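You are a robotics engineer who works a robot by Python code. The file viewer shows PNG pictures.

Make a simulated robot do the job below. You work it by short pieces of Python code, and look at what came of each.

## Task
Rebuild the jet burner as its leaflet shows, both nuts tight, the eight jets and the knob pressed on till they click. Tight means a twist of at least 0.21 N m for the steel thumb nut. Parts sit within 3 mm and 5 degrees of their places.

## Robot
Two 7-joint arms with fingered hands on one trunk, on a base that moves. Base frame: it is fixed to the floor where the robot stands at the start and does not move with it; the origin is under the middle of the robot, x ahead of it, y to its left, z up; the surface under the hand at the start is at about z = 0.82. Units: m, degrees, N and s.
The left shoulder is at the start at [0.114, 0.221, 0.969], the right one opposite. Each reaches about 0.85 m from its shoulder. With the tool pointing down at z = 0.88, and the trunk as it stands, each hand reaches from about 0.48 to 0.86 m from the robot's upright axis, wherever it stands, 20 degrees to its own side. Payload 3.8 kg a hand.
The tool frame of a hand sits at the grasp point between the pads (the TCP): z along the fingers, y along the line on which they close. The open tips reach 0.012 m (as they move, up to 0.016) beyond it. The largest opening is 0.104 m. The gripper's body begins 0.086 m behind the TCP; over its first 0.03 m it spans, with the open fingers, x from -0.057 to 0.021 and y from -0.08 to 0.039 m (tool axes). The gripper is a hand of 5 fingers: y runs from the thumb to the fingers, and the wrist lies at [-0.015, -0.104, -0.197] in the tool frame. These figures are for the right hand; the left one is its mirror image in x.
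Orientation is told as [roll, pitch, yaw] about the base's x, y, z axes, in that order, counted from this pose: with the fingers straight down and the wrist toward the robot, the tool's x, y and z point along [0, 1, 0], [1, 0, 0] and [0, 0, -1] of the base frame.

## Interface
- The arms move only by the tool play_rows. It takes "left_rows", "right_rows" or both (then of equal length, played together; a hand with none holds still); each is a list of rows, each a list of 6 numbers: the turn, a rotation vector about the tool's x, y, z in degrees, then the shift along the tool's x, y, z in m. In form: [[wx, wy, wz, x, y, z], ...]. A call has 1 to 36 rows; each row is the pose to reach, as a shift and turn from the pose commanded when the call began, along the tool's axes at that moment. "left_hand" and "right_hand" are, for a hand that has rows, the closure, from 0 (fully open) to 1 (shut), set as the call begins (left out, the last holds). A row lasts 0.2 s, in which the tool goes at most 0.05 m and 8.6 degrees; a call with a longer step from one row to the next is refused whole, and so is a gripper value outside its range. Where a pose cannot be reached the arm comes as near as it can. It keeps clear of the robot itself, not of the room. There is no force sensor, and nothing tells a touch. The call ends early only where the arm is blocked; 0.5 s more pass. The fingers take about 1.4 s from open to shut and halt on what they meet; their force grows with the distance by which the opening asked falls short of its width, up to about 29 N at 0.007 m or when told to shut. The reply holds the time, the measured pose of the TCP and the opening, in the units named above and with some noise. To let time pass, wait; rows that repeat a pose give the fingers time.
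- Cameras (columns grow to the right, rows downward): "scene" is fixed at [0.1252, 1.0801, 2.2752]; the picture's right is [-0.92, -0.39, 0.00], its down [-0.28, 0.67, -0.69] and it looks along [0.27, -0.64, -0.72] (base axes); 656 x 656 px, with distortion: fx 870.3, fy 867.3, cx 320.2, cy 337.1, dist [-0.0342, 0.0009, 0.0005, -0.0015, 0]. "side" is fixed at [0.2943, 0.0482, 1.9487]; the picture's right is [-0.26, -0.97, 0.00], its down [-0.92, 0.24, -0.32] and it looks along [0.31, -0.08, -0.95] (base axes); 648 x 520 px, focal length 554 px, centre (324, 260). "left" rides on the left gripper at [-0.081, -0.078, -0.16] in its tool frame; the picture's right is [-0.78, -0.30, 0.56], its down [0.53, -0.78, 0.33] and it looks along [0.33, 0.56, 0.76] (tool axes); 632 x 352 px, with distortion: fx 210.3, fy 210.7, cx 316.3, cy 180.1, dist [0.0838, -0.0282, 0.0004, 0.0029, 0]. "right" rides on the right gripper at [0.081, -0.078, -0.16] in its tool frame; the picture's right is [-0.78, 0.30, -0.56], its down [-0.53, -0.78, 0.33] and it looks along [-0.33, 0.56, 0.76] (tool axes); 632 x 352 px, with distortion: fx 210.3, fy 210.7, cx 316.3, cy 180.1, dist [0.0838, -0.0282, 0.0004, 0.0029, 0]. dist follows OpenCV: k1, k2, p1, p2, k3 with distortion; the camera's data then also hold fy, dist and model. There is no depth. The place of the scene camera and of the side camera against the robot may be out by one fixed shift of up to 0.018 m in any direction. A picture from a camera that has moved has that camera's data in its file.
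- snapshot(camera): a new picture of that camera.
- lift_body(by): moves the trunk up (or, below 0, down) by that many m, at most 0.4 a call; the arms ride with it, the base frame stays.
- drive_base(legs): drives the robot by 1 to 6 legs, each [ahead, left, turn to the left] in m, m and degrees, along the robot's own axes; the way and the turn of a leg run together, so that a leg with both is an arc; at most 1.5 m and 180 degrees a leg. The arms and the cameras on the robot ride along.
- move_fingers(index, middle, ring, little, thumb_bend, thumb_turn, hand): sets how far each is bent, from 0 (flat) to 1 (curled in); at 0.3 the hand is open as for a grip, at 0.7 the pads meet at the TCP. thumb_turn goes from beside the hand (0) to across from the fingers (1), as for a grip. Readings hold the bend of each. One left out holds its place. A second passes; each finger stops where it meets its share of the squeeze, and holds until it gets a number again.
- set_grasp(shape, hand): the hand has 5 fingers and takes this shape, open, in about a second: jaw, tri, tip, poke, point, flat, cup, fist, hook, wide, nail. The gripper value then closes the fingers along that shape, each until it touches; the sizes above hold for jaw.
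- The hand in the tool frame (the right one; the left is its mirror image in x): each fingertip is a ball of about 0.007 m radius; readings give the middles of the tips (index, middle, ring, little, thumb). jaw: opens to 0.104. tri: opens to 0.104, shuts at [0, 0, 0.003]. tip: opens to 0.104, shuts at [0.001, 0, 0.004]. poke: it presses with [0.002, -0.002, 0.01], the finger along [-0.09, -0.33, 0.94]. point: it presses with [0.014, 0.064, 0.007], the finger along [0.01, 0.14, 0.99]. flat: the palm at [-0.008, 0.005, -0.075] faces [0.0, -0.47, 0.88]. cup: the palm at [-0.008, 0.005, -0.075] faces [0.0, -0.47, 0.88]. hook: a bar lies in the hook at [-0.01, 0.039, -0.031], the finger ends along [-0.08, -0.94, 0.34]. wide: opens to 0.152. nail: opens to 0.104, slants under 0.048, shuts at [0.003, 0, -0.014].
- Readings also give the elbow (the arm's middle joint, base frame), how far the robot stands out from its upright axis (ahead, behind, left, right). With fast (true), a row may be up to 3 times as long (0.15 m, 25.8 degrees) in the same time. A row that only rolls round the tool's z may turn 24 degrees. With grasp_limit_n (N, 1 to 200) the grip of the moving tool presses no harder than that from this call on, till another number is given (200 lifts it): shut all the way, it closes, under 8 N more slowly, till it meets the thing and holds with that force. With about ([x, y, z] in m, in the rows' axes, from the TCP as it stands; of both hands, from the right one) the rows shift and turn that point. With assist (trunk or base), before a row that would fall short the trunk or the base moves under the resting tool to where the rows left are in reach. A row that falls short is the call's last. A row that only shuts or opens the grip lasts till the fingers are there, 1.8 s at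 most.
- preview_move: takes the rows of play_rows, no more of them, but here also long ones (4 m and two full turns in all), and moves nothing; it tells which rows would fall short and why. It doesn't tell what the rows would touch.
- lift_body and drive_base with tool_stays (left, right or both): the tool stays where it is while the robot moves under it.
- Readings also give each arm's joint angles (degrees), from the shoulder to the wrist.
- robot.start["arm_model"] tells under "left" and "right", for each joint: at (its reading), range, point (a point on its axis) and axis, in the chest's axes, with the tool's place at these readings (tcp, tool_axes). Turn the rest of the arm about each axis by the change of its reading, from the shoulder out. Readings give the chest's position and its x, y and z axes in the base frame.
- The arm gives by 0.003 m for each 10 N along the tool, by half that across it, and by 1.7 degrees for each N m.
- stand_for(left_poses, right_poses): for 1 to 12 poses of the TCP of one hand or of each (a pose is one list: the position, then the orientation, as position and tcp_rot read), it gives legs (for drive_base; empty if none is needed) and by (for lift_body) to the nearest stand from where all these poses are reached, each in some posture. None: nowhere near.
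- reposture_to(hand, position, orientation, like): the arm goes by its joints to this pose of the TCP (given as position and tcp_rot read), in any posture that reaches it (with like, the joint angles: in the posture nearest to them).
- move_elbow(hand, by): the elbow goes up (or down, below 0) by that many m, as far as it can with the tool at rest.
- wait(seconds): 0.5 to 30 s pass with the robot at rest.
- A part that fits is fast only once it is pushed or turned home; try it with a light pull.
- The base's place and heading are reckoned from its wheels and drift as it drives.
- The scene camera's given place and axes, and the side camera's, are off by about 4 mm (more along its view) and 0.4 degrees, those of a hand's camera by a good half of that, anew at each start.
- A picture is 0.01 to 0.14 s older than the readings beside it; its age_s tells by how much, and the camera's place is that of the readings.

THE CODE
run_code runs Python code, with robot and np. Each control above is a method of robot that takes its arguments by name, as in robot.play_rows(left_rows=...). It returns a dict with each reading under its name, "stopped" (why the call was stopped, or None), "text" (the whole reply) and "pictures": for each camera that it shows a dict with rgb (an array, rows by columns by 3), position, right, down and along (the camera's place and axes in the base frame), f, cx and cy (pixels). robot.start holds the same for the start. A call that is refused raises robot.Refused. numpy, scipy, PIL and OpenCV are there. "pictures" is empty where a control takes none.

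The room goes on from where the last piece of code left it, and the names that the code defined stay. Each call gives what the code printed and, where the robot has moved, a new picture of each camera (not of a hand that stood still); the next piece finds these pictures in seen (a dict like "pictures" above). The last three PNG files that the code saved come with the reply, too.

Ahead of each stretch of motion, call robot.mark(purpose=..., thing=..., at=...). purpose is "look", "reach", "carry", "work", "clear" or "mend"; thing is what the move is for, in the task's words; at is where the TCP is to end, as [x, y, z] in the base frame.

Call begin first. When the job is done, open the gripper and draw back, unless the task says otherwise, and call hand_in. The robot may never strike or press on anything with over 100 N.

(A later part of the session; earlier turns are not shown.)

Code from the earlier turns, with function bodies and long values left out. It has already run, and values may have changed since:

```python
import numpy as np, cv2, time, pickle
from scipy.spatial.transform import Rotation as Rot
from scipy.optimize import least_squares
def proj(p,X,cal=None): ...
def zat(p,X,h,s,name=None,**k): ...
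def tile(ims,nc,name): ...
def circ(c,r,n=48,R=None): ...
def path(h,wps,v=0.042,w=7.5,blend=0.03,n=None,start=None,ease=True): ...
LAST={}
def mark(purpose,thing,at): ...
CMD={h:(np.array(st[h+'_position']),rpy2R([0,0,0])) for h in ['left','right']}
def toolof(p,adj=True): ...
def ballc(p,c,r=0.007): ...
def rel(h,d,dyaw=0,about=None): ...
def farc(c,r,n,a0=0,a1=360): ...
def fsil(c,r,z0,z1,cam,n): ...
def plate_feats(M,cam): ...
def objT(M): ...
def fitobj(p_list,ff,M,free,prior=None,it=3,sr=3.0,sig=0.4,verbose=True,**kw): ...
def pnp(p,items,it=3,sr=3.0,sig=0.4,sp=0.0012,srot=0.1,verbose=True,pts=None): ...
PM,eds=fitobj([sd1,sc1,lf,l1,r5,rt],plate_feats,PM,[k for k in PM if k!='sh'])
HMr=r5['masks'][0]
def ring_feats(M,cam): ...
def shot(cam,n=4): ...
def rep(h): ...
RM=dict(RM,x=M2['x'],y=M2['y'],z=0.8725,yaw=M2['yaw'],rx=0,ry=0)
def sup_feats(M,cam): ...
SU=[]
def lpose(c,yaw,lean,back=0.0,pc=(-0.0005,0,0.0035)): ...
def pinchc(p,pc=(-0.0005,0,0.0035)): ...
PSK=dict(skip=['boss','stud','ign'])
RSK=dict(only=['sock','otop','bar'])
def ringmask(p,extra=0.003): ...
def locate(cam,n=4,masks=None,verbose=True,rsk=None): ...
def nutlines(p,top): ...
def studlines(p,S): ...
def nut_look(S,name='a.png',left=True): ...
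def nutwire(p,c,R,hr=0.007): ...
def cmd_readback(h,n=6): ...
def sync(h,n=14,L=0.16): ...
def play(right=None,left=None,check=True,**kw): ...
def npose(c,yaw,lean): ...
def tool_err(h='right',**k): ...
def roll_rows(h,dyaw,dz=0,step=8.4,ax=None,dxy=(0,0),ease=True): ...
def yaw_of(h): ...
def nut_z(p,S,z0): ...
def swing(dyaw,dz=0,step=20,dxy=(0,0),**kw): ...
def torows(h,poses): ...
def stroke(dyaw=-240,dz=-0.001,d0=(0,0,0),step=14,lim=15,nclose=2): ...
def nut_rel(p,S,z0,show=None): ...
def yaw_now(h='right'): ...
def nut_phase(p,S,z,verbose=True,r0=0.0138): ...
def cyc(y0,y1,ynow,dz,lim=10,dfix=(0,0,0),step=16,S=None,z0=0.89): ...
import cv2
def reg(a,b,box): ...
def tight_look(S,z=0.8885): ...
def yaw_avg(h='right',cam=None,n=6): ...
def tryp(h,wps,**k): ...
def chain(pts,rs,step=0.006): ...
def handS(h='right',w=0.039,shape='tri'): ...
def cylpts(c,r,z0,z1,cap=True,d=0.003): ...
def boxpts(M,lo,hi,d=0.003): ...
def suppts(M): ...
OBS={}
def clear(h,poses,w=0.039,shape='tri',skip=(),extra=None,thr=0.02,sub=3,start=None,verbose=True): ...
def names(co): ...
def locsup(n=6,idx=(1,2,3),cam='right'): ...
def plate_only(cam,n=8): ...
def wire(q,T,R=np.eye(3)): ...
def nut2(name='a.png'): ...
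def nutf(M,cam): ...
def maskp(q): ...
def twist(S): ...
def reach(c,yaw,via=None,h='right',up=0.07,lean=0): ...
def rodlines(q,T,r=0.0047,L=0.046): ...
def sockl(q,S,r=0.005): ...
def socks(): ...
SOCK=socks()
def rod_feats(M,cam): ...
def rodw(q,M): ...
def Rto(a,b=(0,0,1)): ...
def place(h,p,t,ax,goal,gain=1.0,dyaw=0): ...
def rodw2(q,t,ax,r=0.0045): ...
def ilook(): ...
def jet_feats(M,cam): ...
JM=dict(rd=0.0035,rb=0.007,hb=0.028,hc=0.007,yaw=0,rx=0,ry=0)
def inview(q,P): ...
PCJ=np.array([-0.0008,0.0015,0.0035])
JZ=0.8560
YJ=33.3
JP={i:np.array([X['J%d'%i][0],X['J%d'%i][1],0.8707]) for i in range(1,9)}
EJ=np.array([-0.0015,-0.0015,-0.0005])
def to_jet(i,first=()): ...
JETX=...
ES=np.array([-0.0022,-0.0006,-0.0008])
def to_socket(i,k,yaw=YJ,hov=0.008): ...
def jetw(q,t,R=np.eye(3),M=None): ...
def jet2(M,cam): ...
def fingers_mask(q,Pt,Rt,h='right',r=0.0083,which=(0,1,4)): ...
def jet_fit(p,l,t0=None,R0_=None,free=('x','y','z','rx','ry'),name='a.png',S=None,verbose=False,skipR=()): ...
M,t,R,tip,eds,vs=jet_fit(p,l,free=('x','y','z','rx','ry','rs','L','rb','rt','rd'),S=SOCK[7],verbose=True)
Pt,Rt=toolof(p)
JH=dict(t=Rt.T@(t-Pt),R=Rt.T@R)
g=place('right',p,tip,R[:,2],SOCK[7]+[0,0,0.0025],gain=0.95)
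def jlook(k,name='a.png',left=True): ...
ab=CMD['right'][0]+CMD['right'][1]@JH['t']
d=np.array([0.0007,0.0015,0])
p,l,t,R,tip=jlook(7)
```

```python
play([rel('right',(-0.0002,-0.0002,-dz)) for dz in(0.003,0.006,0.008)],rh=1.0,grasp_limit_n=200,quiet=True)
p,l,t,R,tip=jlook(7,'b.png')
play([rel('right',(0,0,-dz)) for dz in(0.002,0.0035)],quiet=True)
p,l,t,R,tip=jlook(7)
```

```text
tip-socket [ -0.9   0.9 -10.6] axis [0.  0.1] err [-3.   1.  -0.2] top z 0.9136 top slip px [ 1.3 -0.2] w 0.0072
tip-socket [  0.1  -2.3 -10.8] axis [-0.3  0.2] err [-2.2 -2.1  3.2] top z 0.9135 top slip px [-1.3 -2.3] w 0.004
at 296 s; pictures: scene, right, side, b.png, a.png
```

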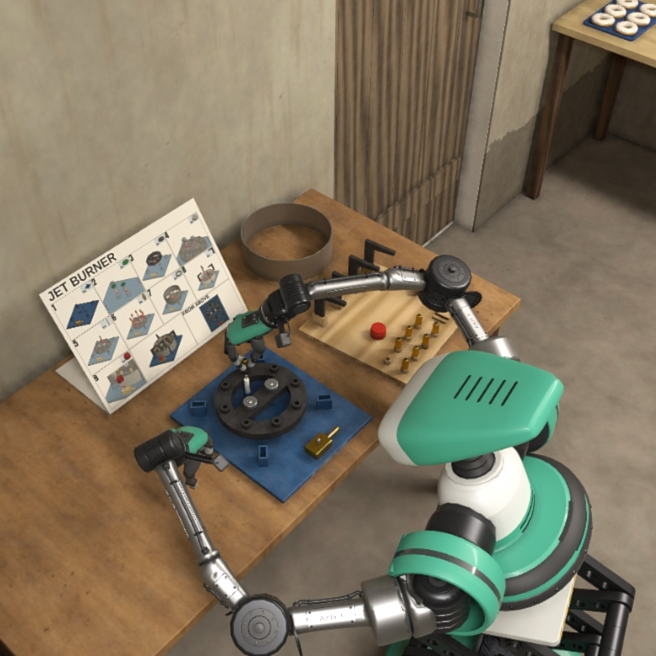

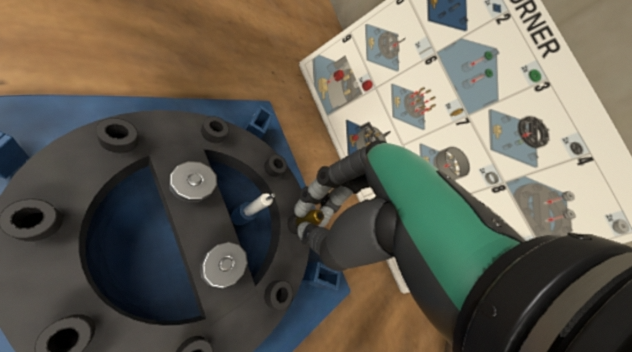

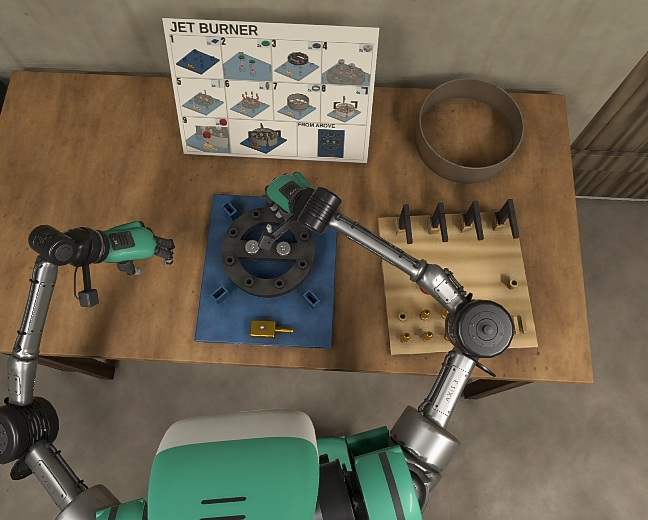

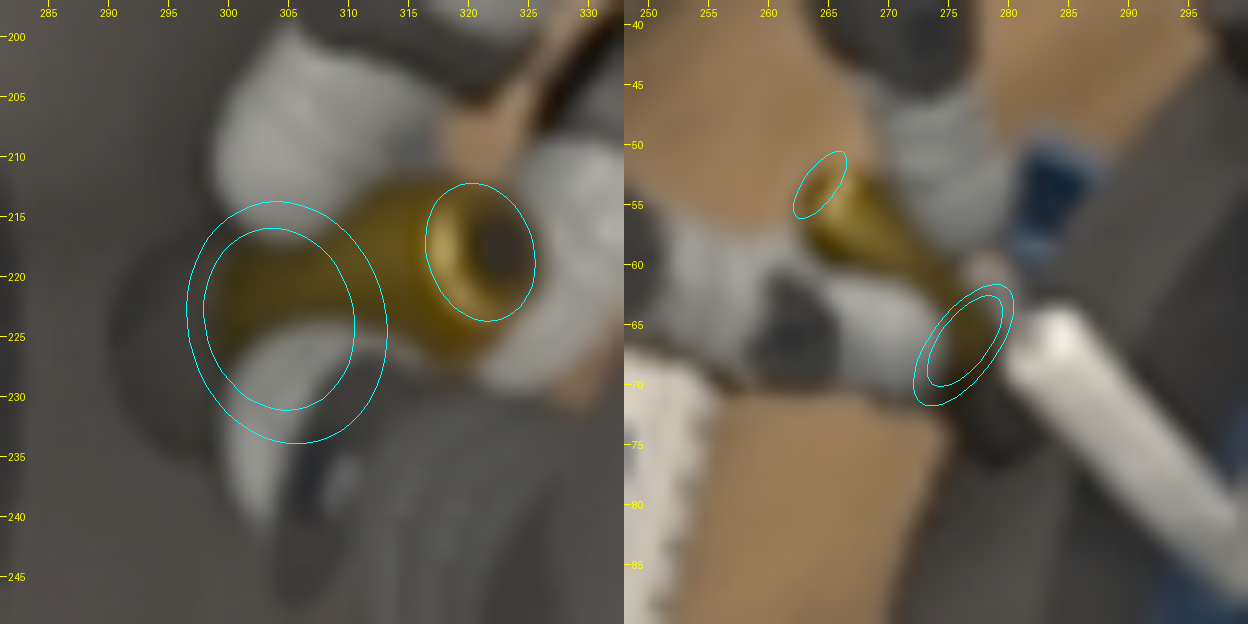

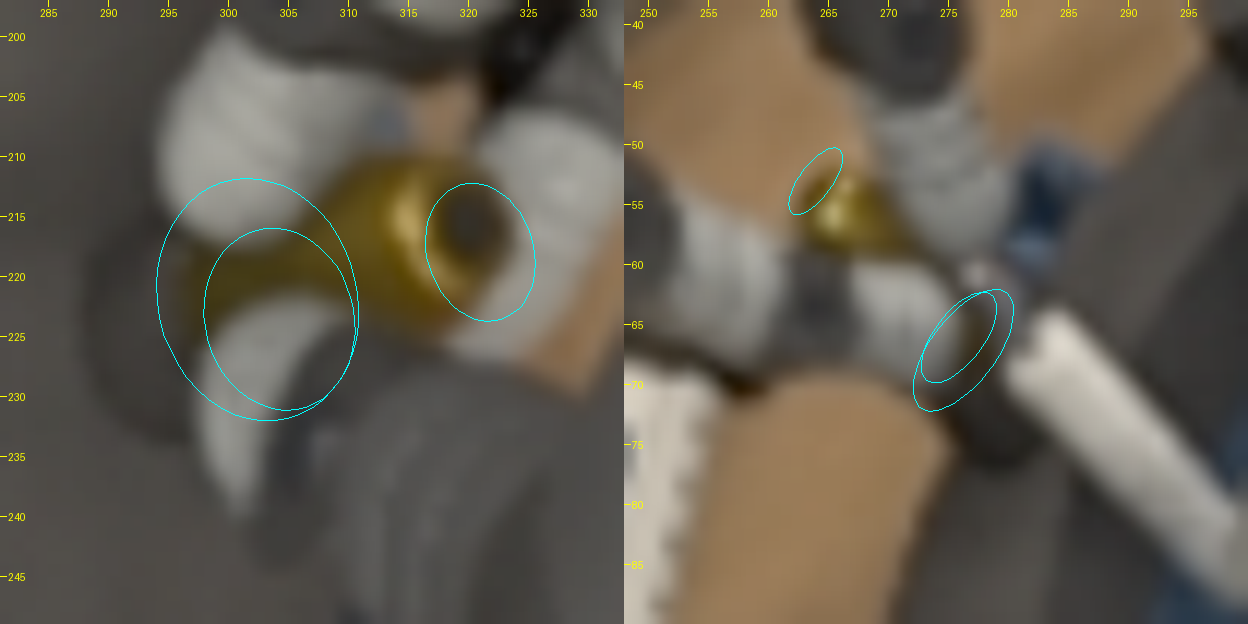

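```python
print(LAST['right_fingertips'])
play([rel('right',(0,0,dz)) for dz in(0.003,0.0055,0.0065)],rh=1.0,grasp_limit_n=16,quiet=True)
p,l,t,R,tip=jlook(7); print(LAST['right_fingertips'])
```

```text
[[0.0125, 0.0046, 0.0028], [-0.0094, 0.0069, 0.0038], [-0.0252, -0.005, -0.0662], [-0.0372, -0.0047, -0.0714], [0.002, -0.0107, 0.002]]
tip-socket [ -1.   -0.4 -10.2] axis [0.1 0.2] err [-3.1 -0.2 -2.7] top z 0.9141 top slip px [ 0.2 -0.9] w 0.0054
[[0.0096, 0.0058, 0.0029], [-0.0107, 0.0083, 0.004], [-0.0252, -0.005, -0.0662], [-0.0372, -0.0047, -0.0714], [0.0005, -0.0106, 0.0018]]
at 297 s; pictures: scene, side, a.png
```

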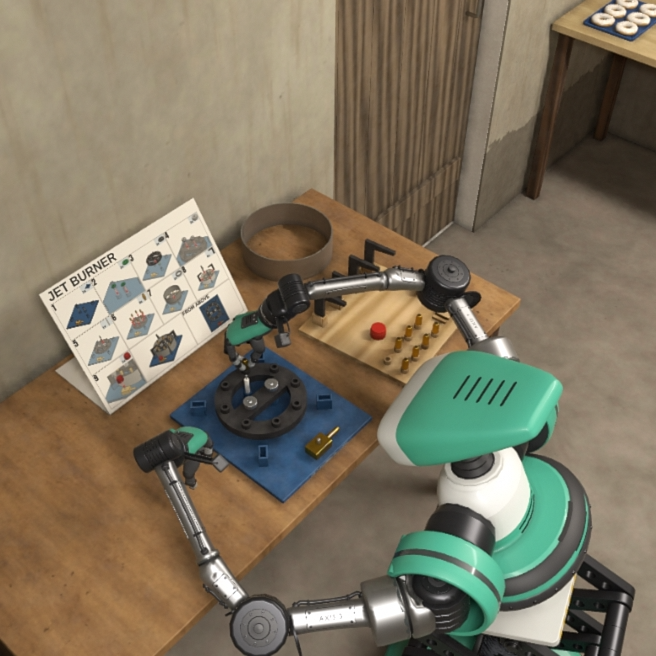

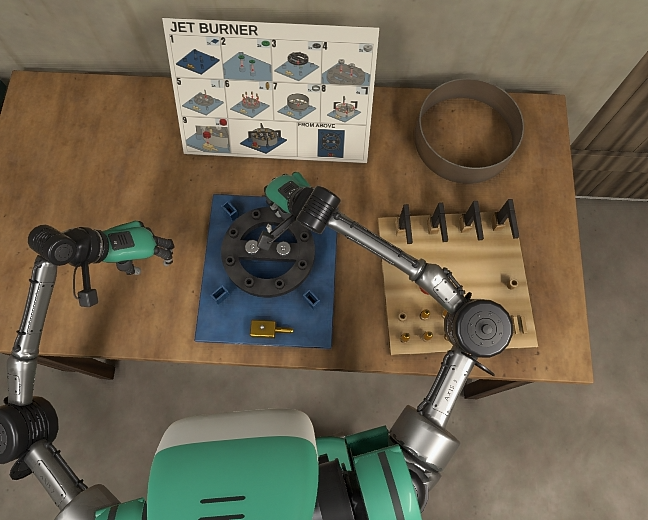

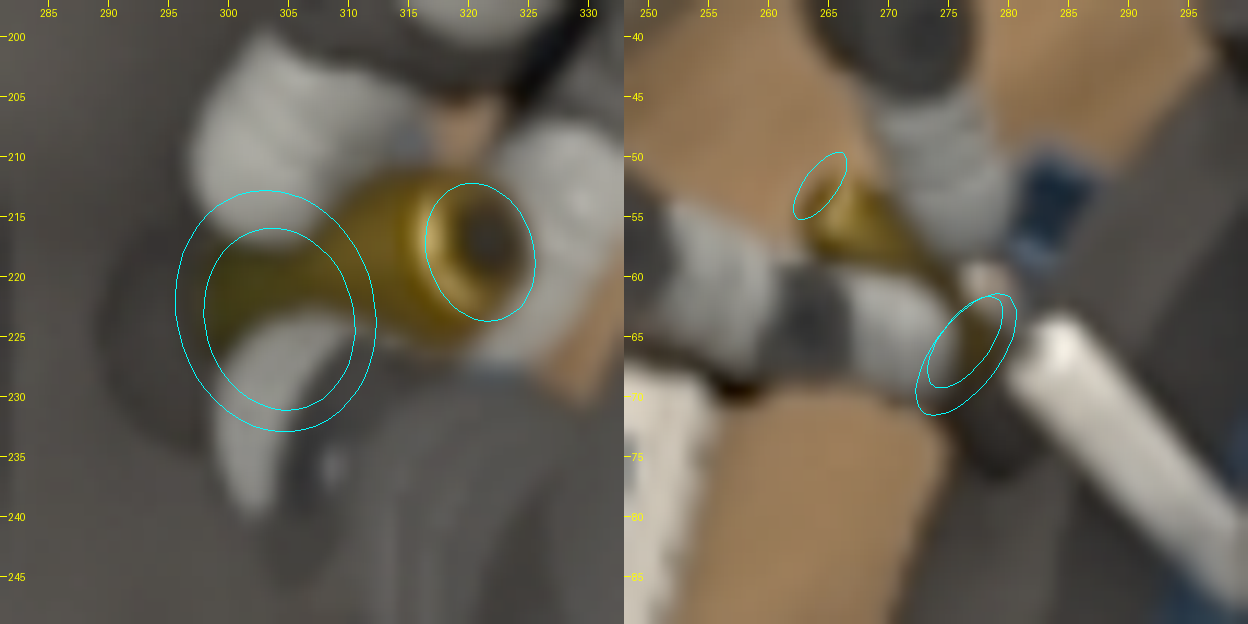

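```python
def jet_z(k,p=None,l=None,z0=0.9128,mask=True):
    out=[]
    for q in (p,l):
        if q is None: continue
        v=dict(q); v.pop('ch',None); v['masks']=fingers_mask(q,*toolof(p),which=(0,4) if q is p else (0,1,4)) if (mask and p is not None) else []
        try:
            M,_=fitobj([v],jet2,dict(JM,x=SOCK[k][0],y=SOCK[k][1],z=z0),['z'],sr=1.8,verbose=False,only=['disc','topfar']); out.append(round((M['z']-SOCK[k][2])*1e3,2))
        except Exception as e: out.append(None)
    return out
print('pulled',jet_z(7,p,l))
play([rel('right',(0.0003,0.0002,-dz)) for dz in(0.003,0.006,0.008,0.0095)],rh=1.0,grasp_limit_n=20,quiet=True)
p,l,t,R,tip=jlook(7); print('pressed',jet_z(7,p,l),LAST['right_fingertips'])
```

```text
pulled [np.float64(27.32), np.float64(26.72)]
tip-socket [ -0.4  -0.6 -10.7] axis [-0.4  0.1] err [-3.  -0.7  6.2] top z 0.9135 top slip px [ 0.2 -1.1] w 0.0055
pressed [np.float64(27.33), np.float64(26.72)] [[0.0096, 0.0058, 0.0029], [-0.0101, 0.007, 0.0029], [-0.0252, -0.005, -0.0662], [-0.0372, -0.0047, -0.0714], [0.0005, -0.0106, 0.0018]]
at 298 s; pictures: scene, side, a.png
```

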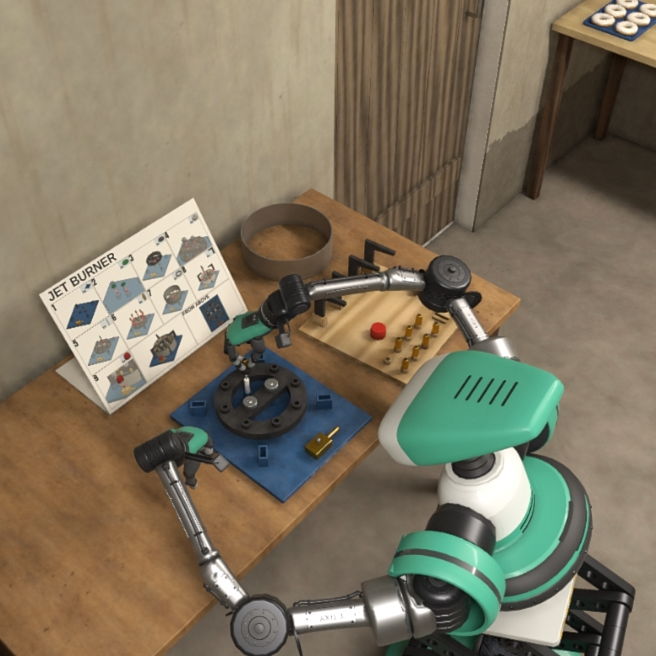

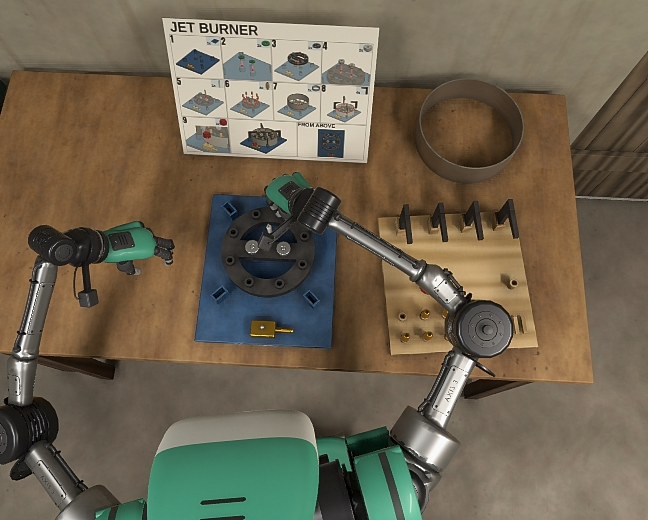

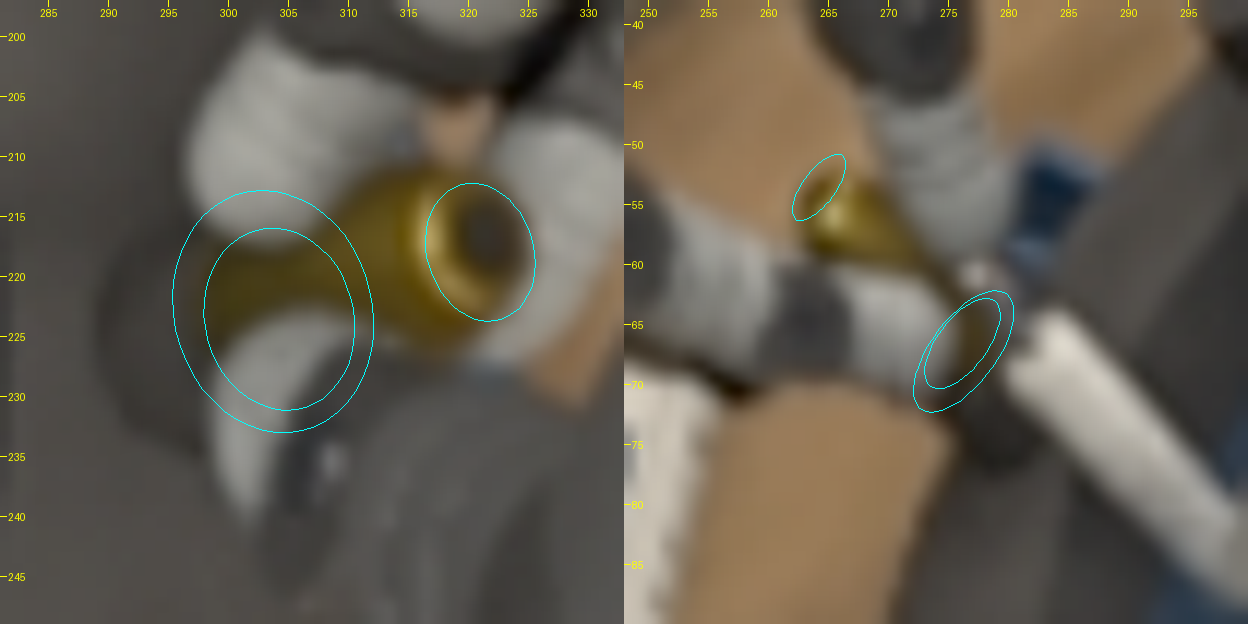

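```python
def add_jet(k): OBS['S%d'%k]=cylpts(SOCK[k],0.0075,SOCK[k][2],SOCK[k][2]+0.027)
add_jet(7)
saved=dict(OBS); order=[0,6,5,4,1,3,2]
for k in order:
    res=[]
    for yaw in(-10,0,10,20,33,45,60,75):
        ps=[lpose(SOCK[k]+[0,0,z_],yaw,0,0,PCJ) for z_ in(0.04,0.012)]
        b=clear('right',ps[1:],w=0.026,start=ps[0],skip=['socks','ring'],thr=0.03,verbose=False); m=min(b.items(),key=lambda x:x[1][0]) if b else ('-',(0.03,))
        res.append('%d:%s %.0f'%(yaw,m[0],m[1][0]*1e3))
    print(k,res); add_jet(k)
OBS.clear(); OBS.update(saved)
```

```text
0 ['-10:I 18', '0:I 13', '10:I 8', '20:I 5', '33:I 5', '45:I 8', '60:S7 14', '75:S7 12']
6 ['-10:S7 15', '0:S7 13', '10:S7 12', '20:S7 14', '33:S7 14', '45:S7 13', '60:nutR 12', '75:nutR 10']
5 ['-10:nutR 11', '0:nutR 10', '10:nutR 10', '20:nutR 11', '33:nutR 13', '45:nutR 12', '60:nutR 11', '75:nutR 12']
4 ['-10:S5 25', '0:S5 27', '10:S5 27', '20:S5 28', '33:- 30', '45:- 30', '60:- 30', '75:S5 27']
1 ['-10:nutL 21', '0:nutL 17', '10:nutL 14', '20:nutL 12', '33:nutL 10', '45:nutL 11', '60:nutL 13', '75:nutL 17']
3 ['-10:nutL 27', '0:nutL 27', '10:nutL 28', '20:- 30', '33:S4 26', '45:S4 20', '60:S4 14', '75:S4 12']
2 ['-10:S1 13', '0:S1 13', '10:S1 15', '20:S3 13', '33:S3 13', '45:S3 15', '60:nutL 21', '75:nutL 16']
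at 298 s; pictures: none, as the robot has not moved
```

```python
def jet2(M,cam):
    a=np.degrees(np.arctan2(cam[1],cam[0])); 
    P0_,T0,N0=fsil([0,0,0],1.0,0,1,np.array([cam[0],cam[1],0])*1e3,3); u=np.linspace(0.2,0.8,3); n=N0/np.linalg.norm(N0,axis=1)[:,None]
    uu=np.r_[u,u]; Pc=n*(M['rt']+(M['rb']-M['rt'])*uu)[:,None]+np.c_[0*uu,0*uu,-M['hc']*uu]; Tc=n*(M['rb']-M['rt'])+[0,0,-M['hc']]; Tc/=np.linalg.norm(Tc,axis=1)[:,None]
    el=np.degrees(np.arctan2(cam[2],np.hypot(cam[0],cam[1]))); near=el>45
    F={'sil':(*fsil([0,0,0],M['rb'],-M['hb']+0.0005,-M['hc'],cam,14),'sat',-1),
       'topfar':(*farc([0,0,-0.0005],M['rt'],8,a+115,a+245),'B',1),
       'shank':(*fsil([0,0,0],M['rs'],-M['L']+0.001,-M['hb']-(0.007 if near else 0.003),cam,6),'sat',-1),
       'end':(*farc([0,0,-M['L']],M['rs']-0.0004,8,a-65,a+65),'sat',-1)}
    if near: F['disc']=(*farc([0,0,0],M['rd'],16),'sat',1)
    else: F['cone']=(Pc,Tc,n,'sat',-1)
    return F
def loctray():
    p=shot('right',6); p['masks']=[HMr]
    items=[(plate_feats,PM,dict(PSK,xmask=[ringmask]))]+[(sup_feats,SU[i],{}) for i in range(4)]
    p['eds']=pnp(p,items,sp=0.0015,verbose=True); return p
def fetch(i,unload):
    mark('clear','jet',CMD['right'][0]+[0,0,0.045])
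    g=rel('right',(0,0,unload)); P_=CMD['right']; CMD['right']=g; 
    c=np.array([JP[i][0],JP[i][1],JZ+0.0008])-EJ; a=g[0]+[0,0,0.042]; b=c+[0,0,0.05]; m=a*0.4+b*0.6; m[2]=0.938
    wps=[(a,g[1]),lpose(m,YJ,0,0,PCJ),lpose(b,YJ,0,0,PCJ),lpose(c+[0,0,0.006],YJ,0,0,PCJ)]
    pp=path('right',wps,blend=0.02)+[lpose(c+[0,0,0.002],YJ,0,0,PCJ),lpose(c,YJ,0,0,PCJ)]; clear('right',pp,w=0.028,thr=0.009); CMD['right']=P_
    play([g,g],rh=0.74,quiet=True)
    mark('reach','jet',lpose(c,YJ,0,0,PCJ)[0]); play(pp,quiet=True)
    p=loctray(); v=maskp(p)
    M,e=fitobj([v],jet_feats,dict(JM,rd=0.0024,rb=0.0074,x=JP[i][0],y=JP[i][1],z=JP[i][2]),['x','y'],verbose=False); t=objT(M)[0]; d=t-pinchc(p,PCJ); d[2]-=JP[i][2]-JZ
    print('jet',i,'map diff',np.round((t-JP[i])*1e3,1),'to go',np.round(d*1e3,1),'err',np.round((toolof(p)[0]-CMD['right'][0])*1e3,1),'w',LAST['right_width'])
    zat(p,t-[0,0,0.015],30,10,'b.png',lines=jetw(p,t)[:3],gamma=0.85); return d
def carry(i,k,d,yaw=YJ):
    assert np.abs(d).max()<0.004,d
    S=SOCK[k]; mark('carry','jet',[S[0],S[1],S[2]+0.015]); OBS.pop('J%d'%i,None)
    g=rel('right',d*0.9); P_=CMD['right']; CMD['right']=g
    c=S+[0,0,0.009+0.0225]-ES; up=[rel('right',(0,0,z_)) for z_ in(0.004,0.014)]
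    a=g[0]+[0,0,0.062]; b=np.array([c[0],c[1],0.955]); m=a*0.55+b*0.45; m[2]=0.953
    wps=[(a,g[1]),lpose(m,(yaw+YJ)/2,0,0,PCJ),lpose(b,yaw,0,0,PCJ),lpose(c+[0,0,0.008],yaw,0,0,PCJ)]
    pp=up+path('right',wps,start=up[-1],blend=0.02)+[lpose(c+[0,0,0.003],yaw,0,0,PCJ),lpose(c,yaw,0,0,PCJ)]
    clear('right',pp,w=0.012,extra=JETX,thr=0.009); CMD['right']=P_
    play([g]*4+pp,rh=1.0,grasp_limit_n=20,quiet=True)
    p=locate('right',n=6,verbose=False); l=locate('left',n=8,verbose=False); Pt,Rt=toolof(p)
    M,t,R,tip,eds,vs=jet_fit(p,l,Pt+Rt@np.array([-0.0005,0.0007,-0.012]),S=S,verbose=False)
    JH.update(t=Rt.T@(t-Pt),R=Rt.T@R)
    print('held: top in hand',np.round(JH['t']*1e3,1),'tip-socket',np.round((tip-S)*1e3,1),'axis',np.round(np.degrees(R[:2,2]),1),'err',np.round((Pt-CMD['right'][0])*1e3,1),'w',LAST['right_width'])
    return p,l,t,R,tip
d=fetch(2,0.007)
p,l,t,R,tip=carry(2,0,d,yaw=2)
```

```text
clear: S7 5mm row1 thumb, J2 6mm row15 thumb
pnp right [-0.81 -0.3  -0.86] [ 0.06  0.1  -0.08] n 133 med 0.17
jet 2 map diff [ 0.3 -0.   0. ] to go [1.9 0.1 0.4] err [-3.  -1.6 -1.7] w 0.0294
clear: table 3mm row1 load, socks 9mm row18 load
held: top in hand [  1.6  -0.8 -11.9] tip-socket [ 0.5 -1.7  8.5] axis [-3.9  6.9] err [-1.9  0.  -1.8] w 0.0045
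at 307 s; pictures: scene, right, side, b.png, a.png
```

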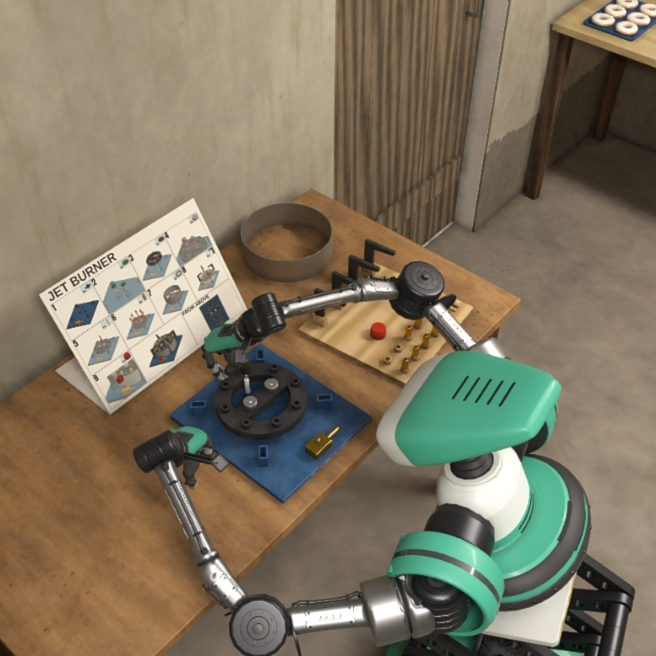

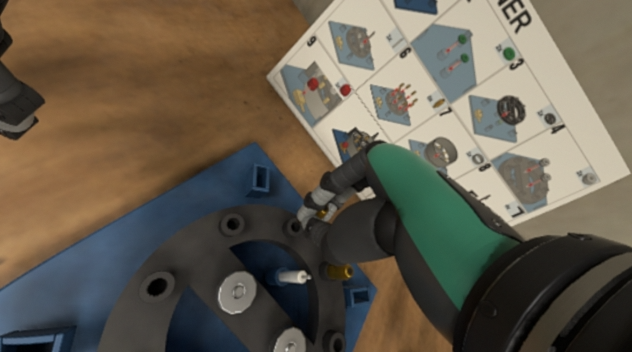

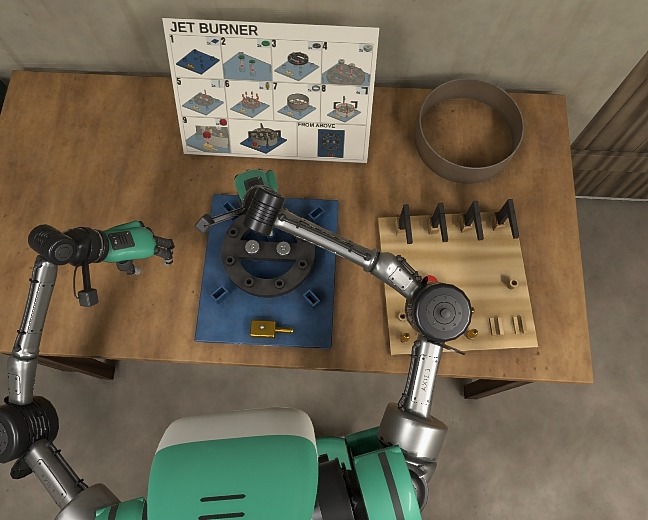

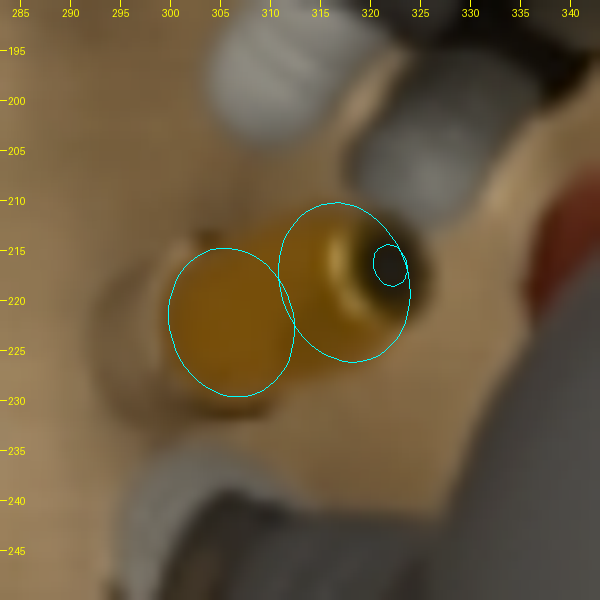

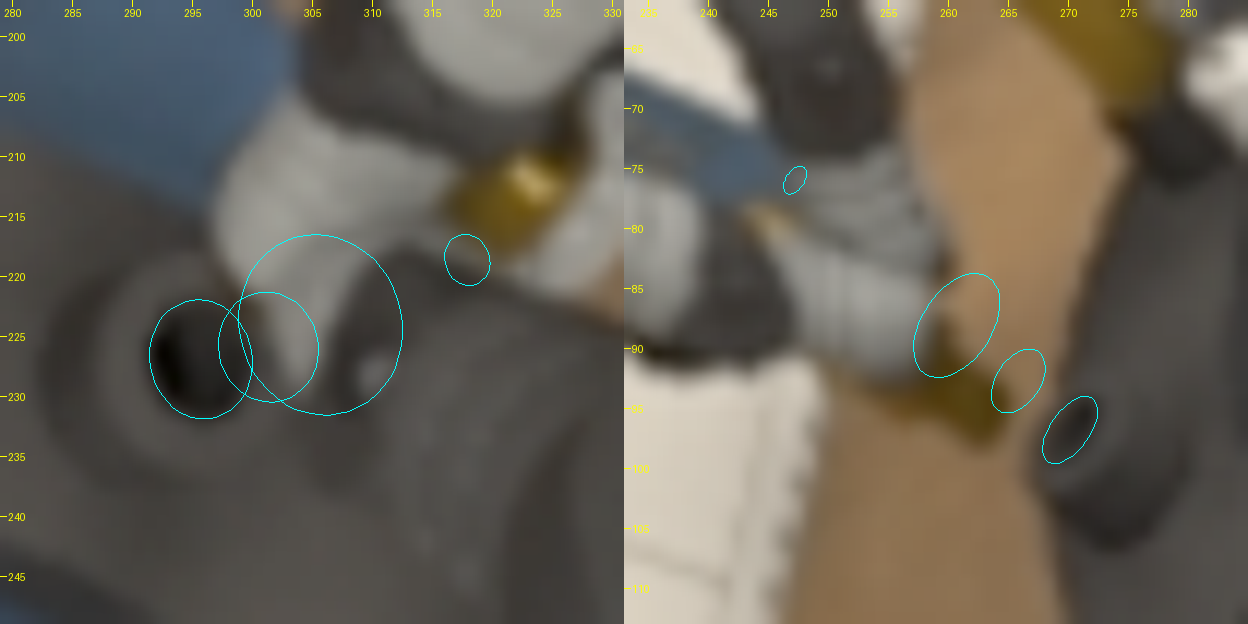

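```python
print(LAST['right_fingertips'],LAST['right_bend'])
p=locate('right',n=8,verbose=False); l=locate('left',n=8,verbose=False); scq=shot('scene',8); Pt,Rt=toolof(p)
t0=Pt+Rt@np.array([-0.0005,0.0065,-0.012])
def jw(q,t,R=np.eye(3)): return [proj(q,circ(t+R[:,2]*z_,r_,R=R)) for z_,r_ in((0,JM['rt']),(-JM['hc'],JM['rb']),(-JM['hb'],JM['rb']),(-JM['L'],JM['rs']))]
tile([zat(q,t0-[0,0,0.02],28,11,lines=jw(q,t0) if k else None,gamma=0.6) for k in(1,0) for q in(p,l,scq)],3,'a.png')
```

```text
[[0.0094, 0.0007, 0.002], [-0.0125, 0.0134, 0.0055], [-0.0249, -0.005, -0.0651], [-0.037, -0.0062, -0.0711], [0.003, -0.003, 0.0004]] [0.71, 0.64, 1.0, 1.0, 0.69, 1.0]
at 307 s; pictures: a.png
```

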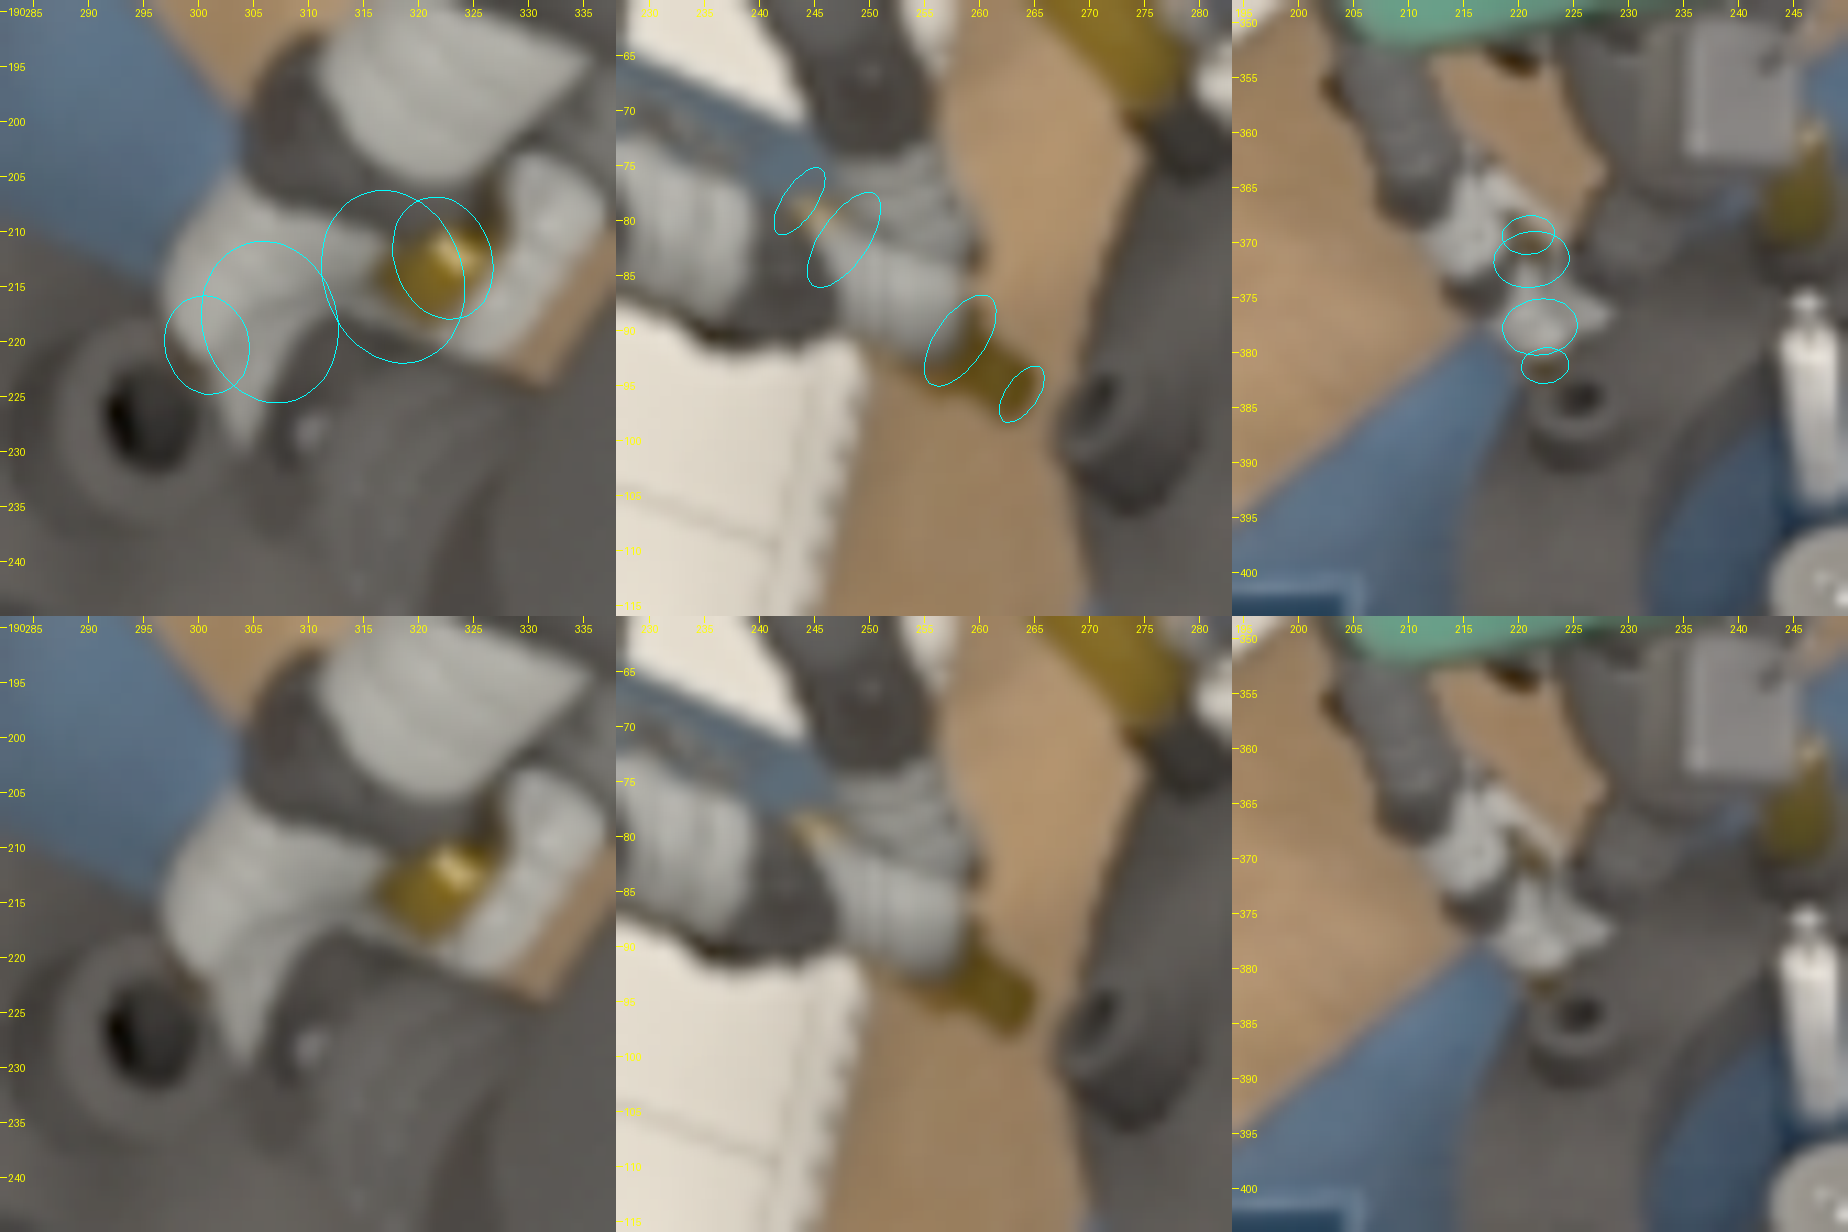

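```python
scq['masks']=[]; pnp(scq,[(plate_feats,PM,dict(PSK,xmask=[ringmask])),(ring_feats,RM,RSK)],sp=0.0015,verbose=True)
F=np.array(LAST['right_fingertips'])+[-0.0009,0,0]
def resid(x):
    tip=x[:3]; ax=np.array([x[3],x[4],1.]); ax/=np.linalg.norm(ax); top=tip+ax*JM['L']
    r=[(proj(l,tip[None])[0]-[263.2,95.8])/0.3,(proj(scq,tip[None])[0]-[222.7,381.3])/0.6,(proj(p,top[None])[0]-[326.0,209.5])/1.5,(proj(l,top[None])[0]-[243.1,77.7])/1.0]
    d=[]
    for i in(0,1,4):
        w_=Pt+Rt@F[i]-tip; d.append((np.linalg.norm(w_-ax*(w_@ax))-0.012)/0.001)
    return np.r_[np.concatenate(r),d]
s=least_squares(resid,np.r_[t0-[0,0,JM['L']],0,0],x_scale=[1e-3]*3+[.03]*2); tip=s.x[:3]; ax=np.r_[s.x[3:],1]; ax/=np.linalg.norm(ax); print((tip-SOCK[0])*1e3,np.degrees(ax[:2]),s.fun.round(1))
R=Rto((0,0,1),ax); t=tip+ax*JM['L']
M,t2,R2,tip2,eds,vs=jet_fit(p,l,t,R,S=SOCK[0],name=None); print((tip2-SOCK[0])*1e3,np.degrees(R2[:2,2]))
tile([zat(q,t-[0,0,0.02],24,13,lines=jw(q,t,R)+sockl(q,SOCK[0]),gamma=0.55) for q in(p,l,scq)],3,'a.png')
```

```text
pnp scene [-0.07  1.72  1.24] [-0.03  0.02  0.01] n 355 med 0.19
[5.7899 1.3926 8.989 ] [ 3.2809 -3.7092] [ 0.3 -0.1 -0.6 -0.4 -0.3  1.  -1.1  0.4  0.8  0.9  0. ]
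[ 7.2441 -0.8024  7.5101] [5.8125 2.1345]
at 307 s; pictures: a.png
```

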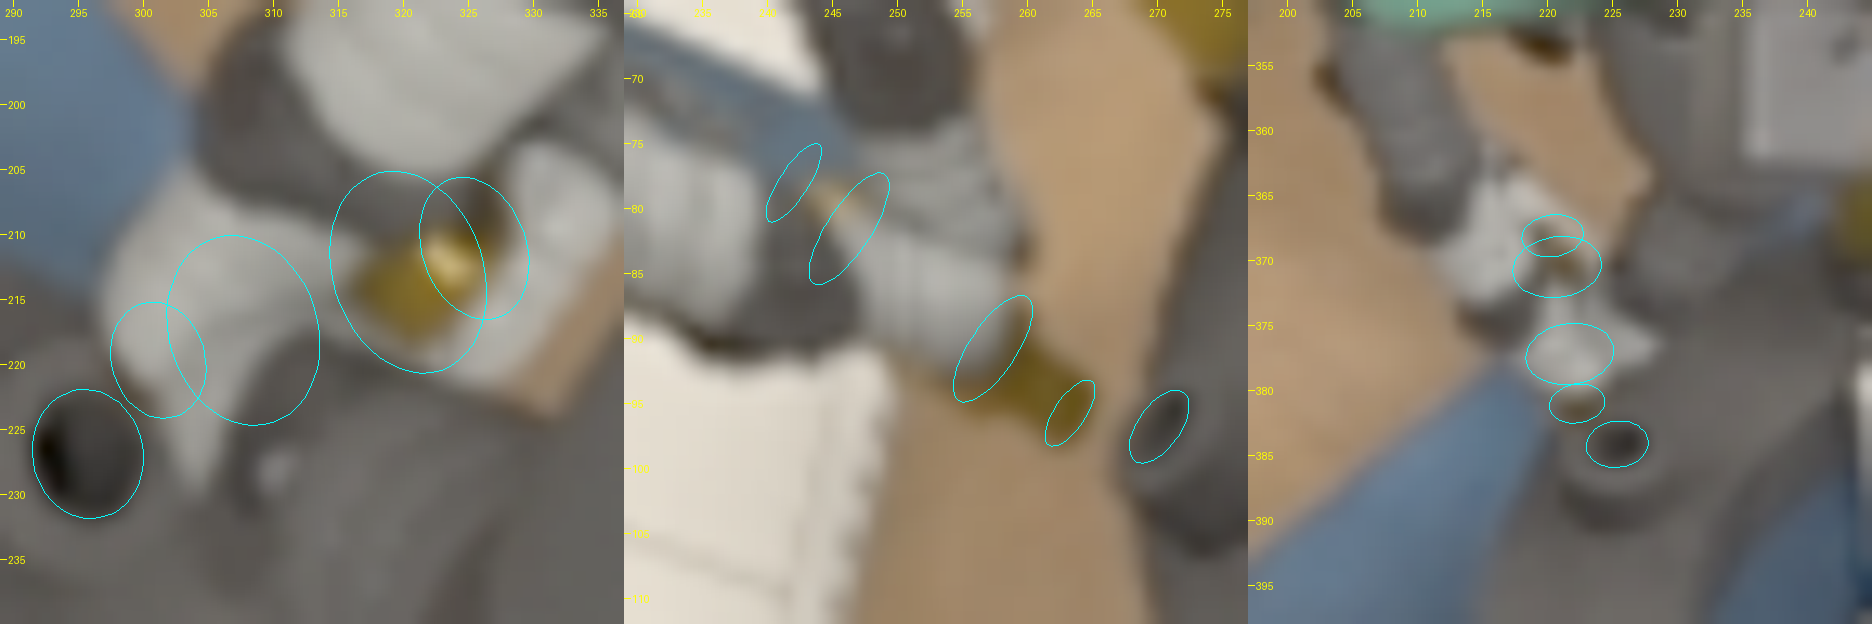

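```python
JH.update(t=Rt.T@(t-Pt),R=Rt.T@R)
g=place('right',p,tip,ax,SOCK[0]+[0,0,0.003],gain=1.0)
play([(g[0]+[0,0,0.003],g[1]),g]); print(LAST['right_fingertips'])
def look3(k,name='a.png'):
    p=locate('right',n=6,verbose=False); l=locate('left',n=8,verbose=False); s=shot('scene',8); s['masks']=[]; s['adj']=scq['adj']
    Pt,Rt=toolof(p); t=Pt+Rt@JH['t']; R=Rt@JH['R']; tip=t-R[:,2]*JM['L']
    print('tip-socket',np.round((tip-SOCK[k])*1e3,1),'axis',np.round(np.degrees(R[:2,2]),1),'err',np.round((Pt-CMD['right'][0])*1e3,1))
    tile([zat(q,t-[0,0,0.024],22,14,lines=(jw(q,t,R)[::3]+jw(q,t,R)[2:3]+sockl(q,SOCK[k]) if j else None),gamma=0.55) for j in(1,0) for q in(p,l,s)],3,name); return p,l,t,R,tip
p,l,t,R,tip=look3(0)
```

```text
right t 307.9 pos [0.773  0.0572 0.9155] err mm [-0.8  1.4 -0.1] rot [-3.9, -3.3, 2.5] cmd [-3.8 -3.2  2.1] w 0.0043 q [131.8, 35.5, -94.2, 91.7, 71.7, -76.4, 55.3] stopped None
[[0.0083, 0.0002, 0.0018], [-0.0095, 0.0155, 0.0063], [-0.0249, -0.005, -0.0651], [-0.037, -0.0062, -0.0711], [0.003, -0.003, 0.0004]]
tip-socket [-0.5 -0.4  3.1] axis [-0.5  0.1] err [-2.6 -0.3 -1.8]
at 308 s; pictures: scene, right, side, a.png
```

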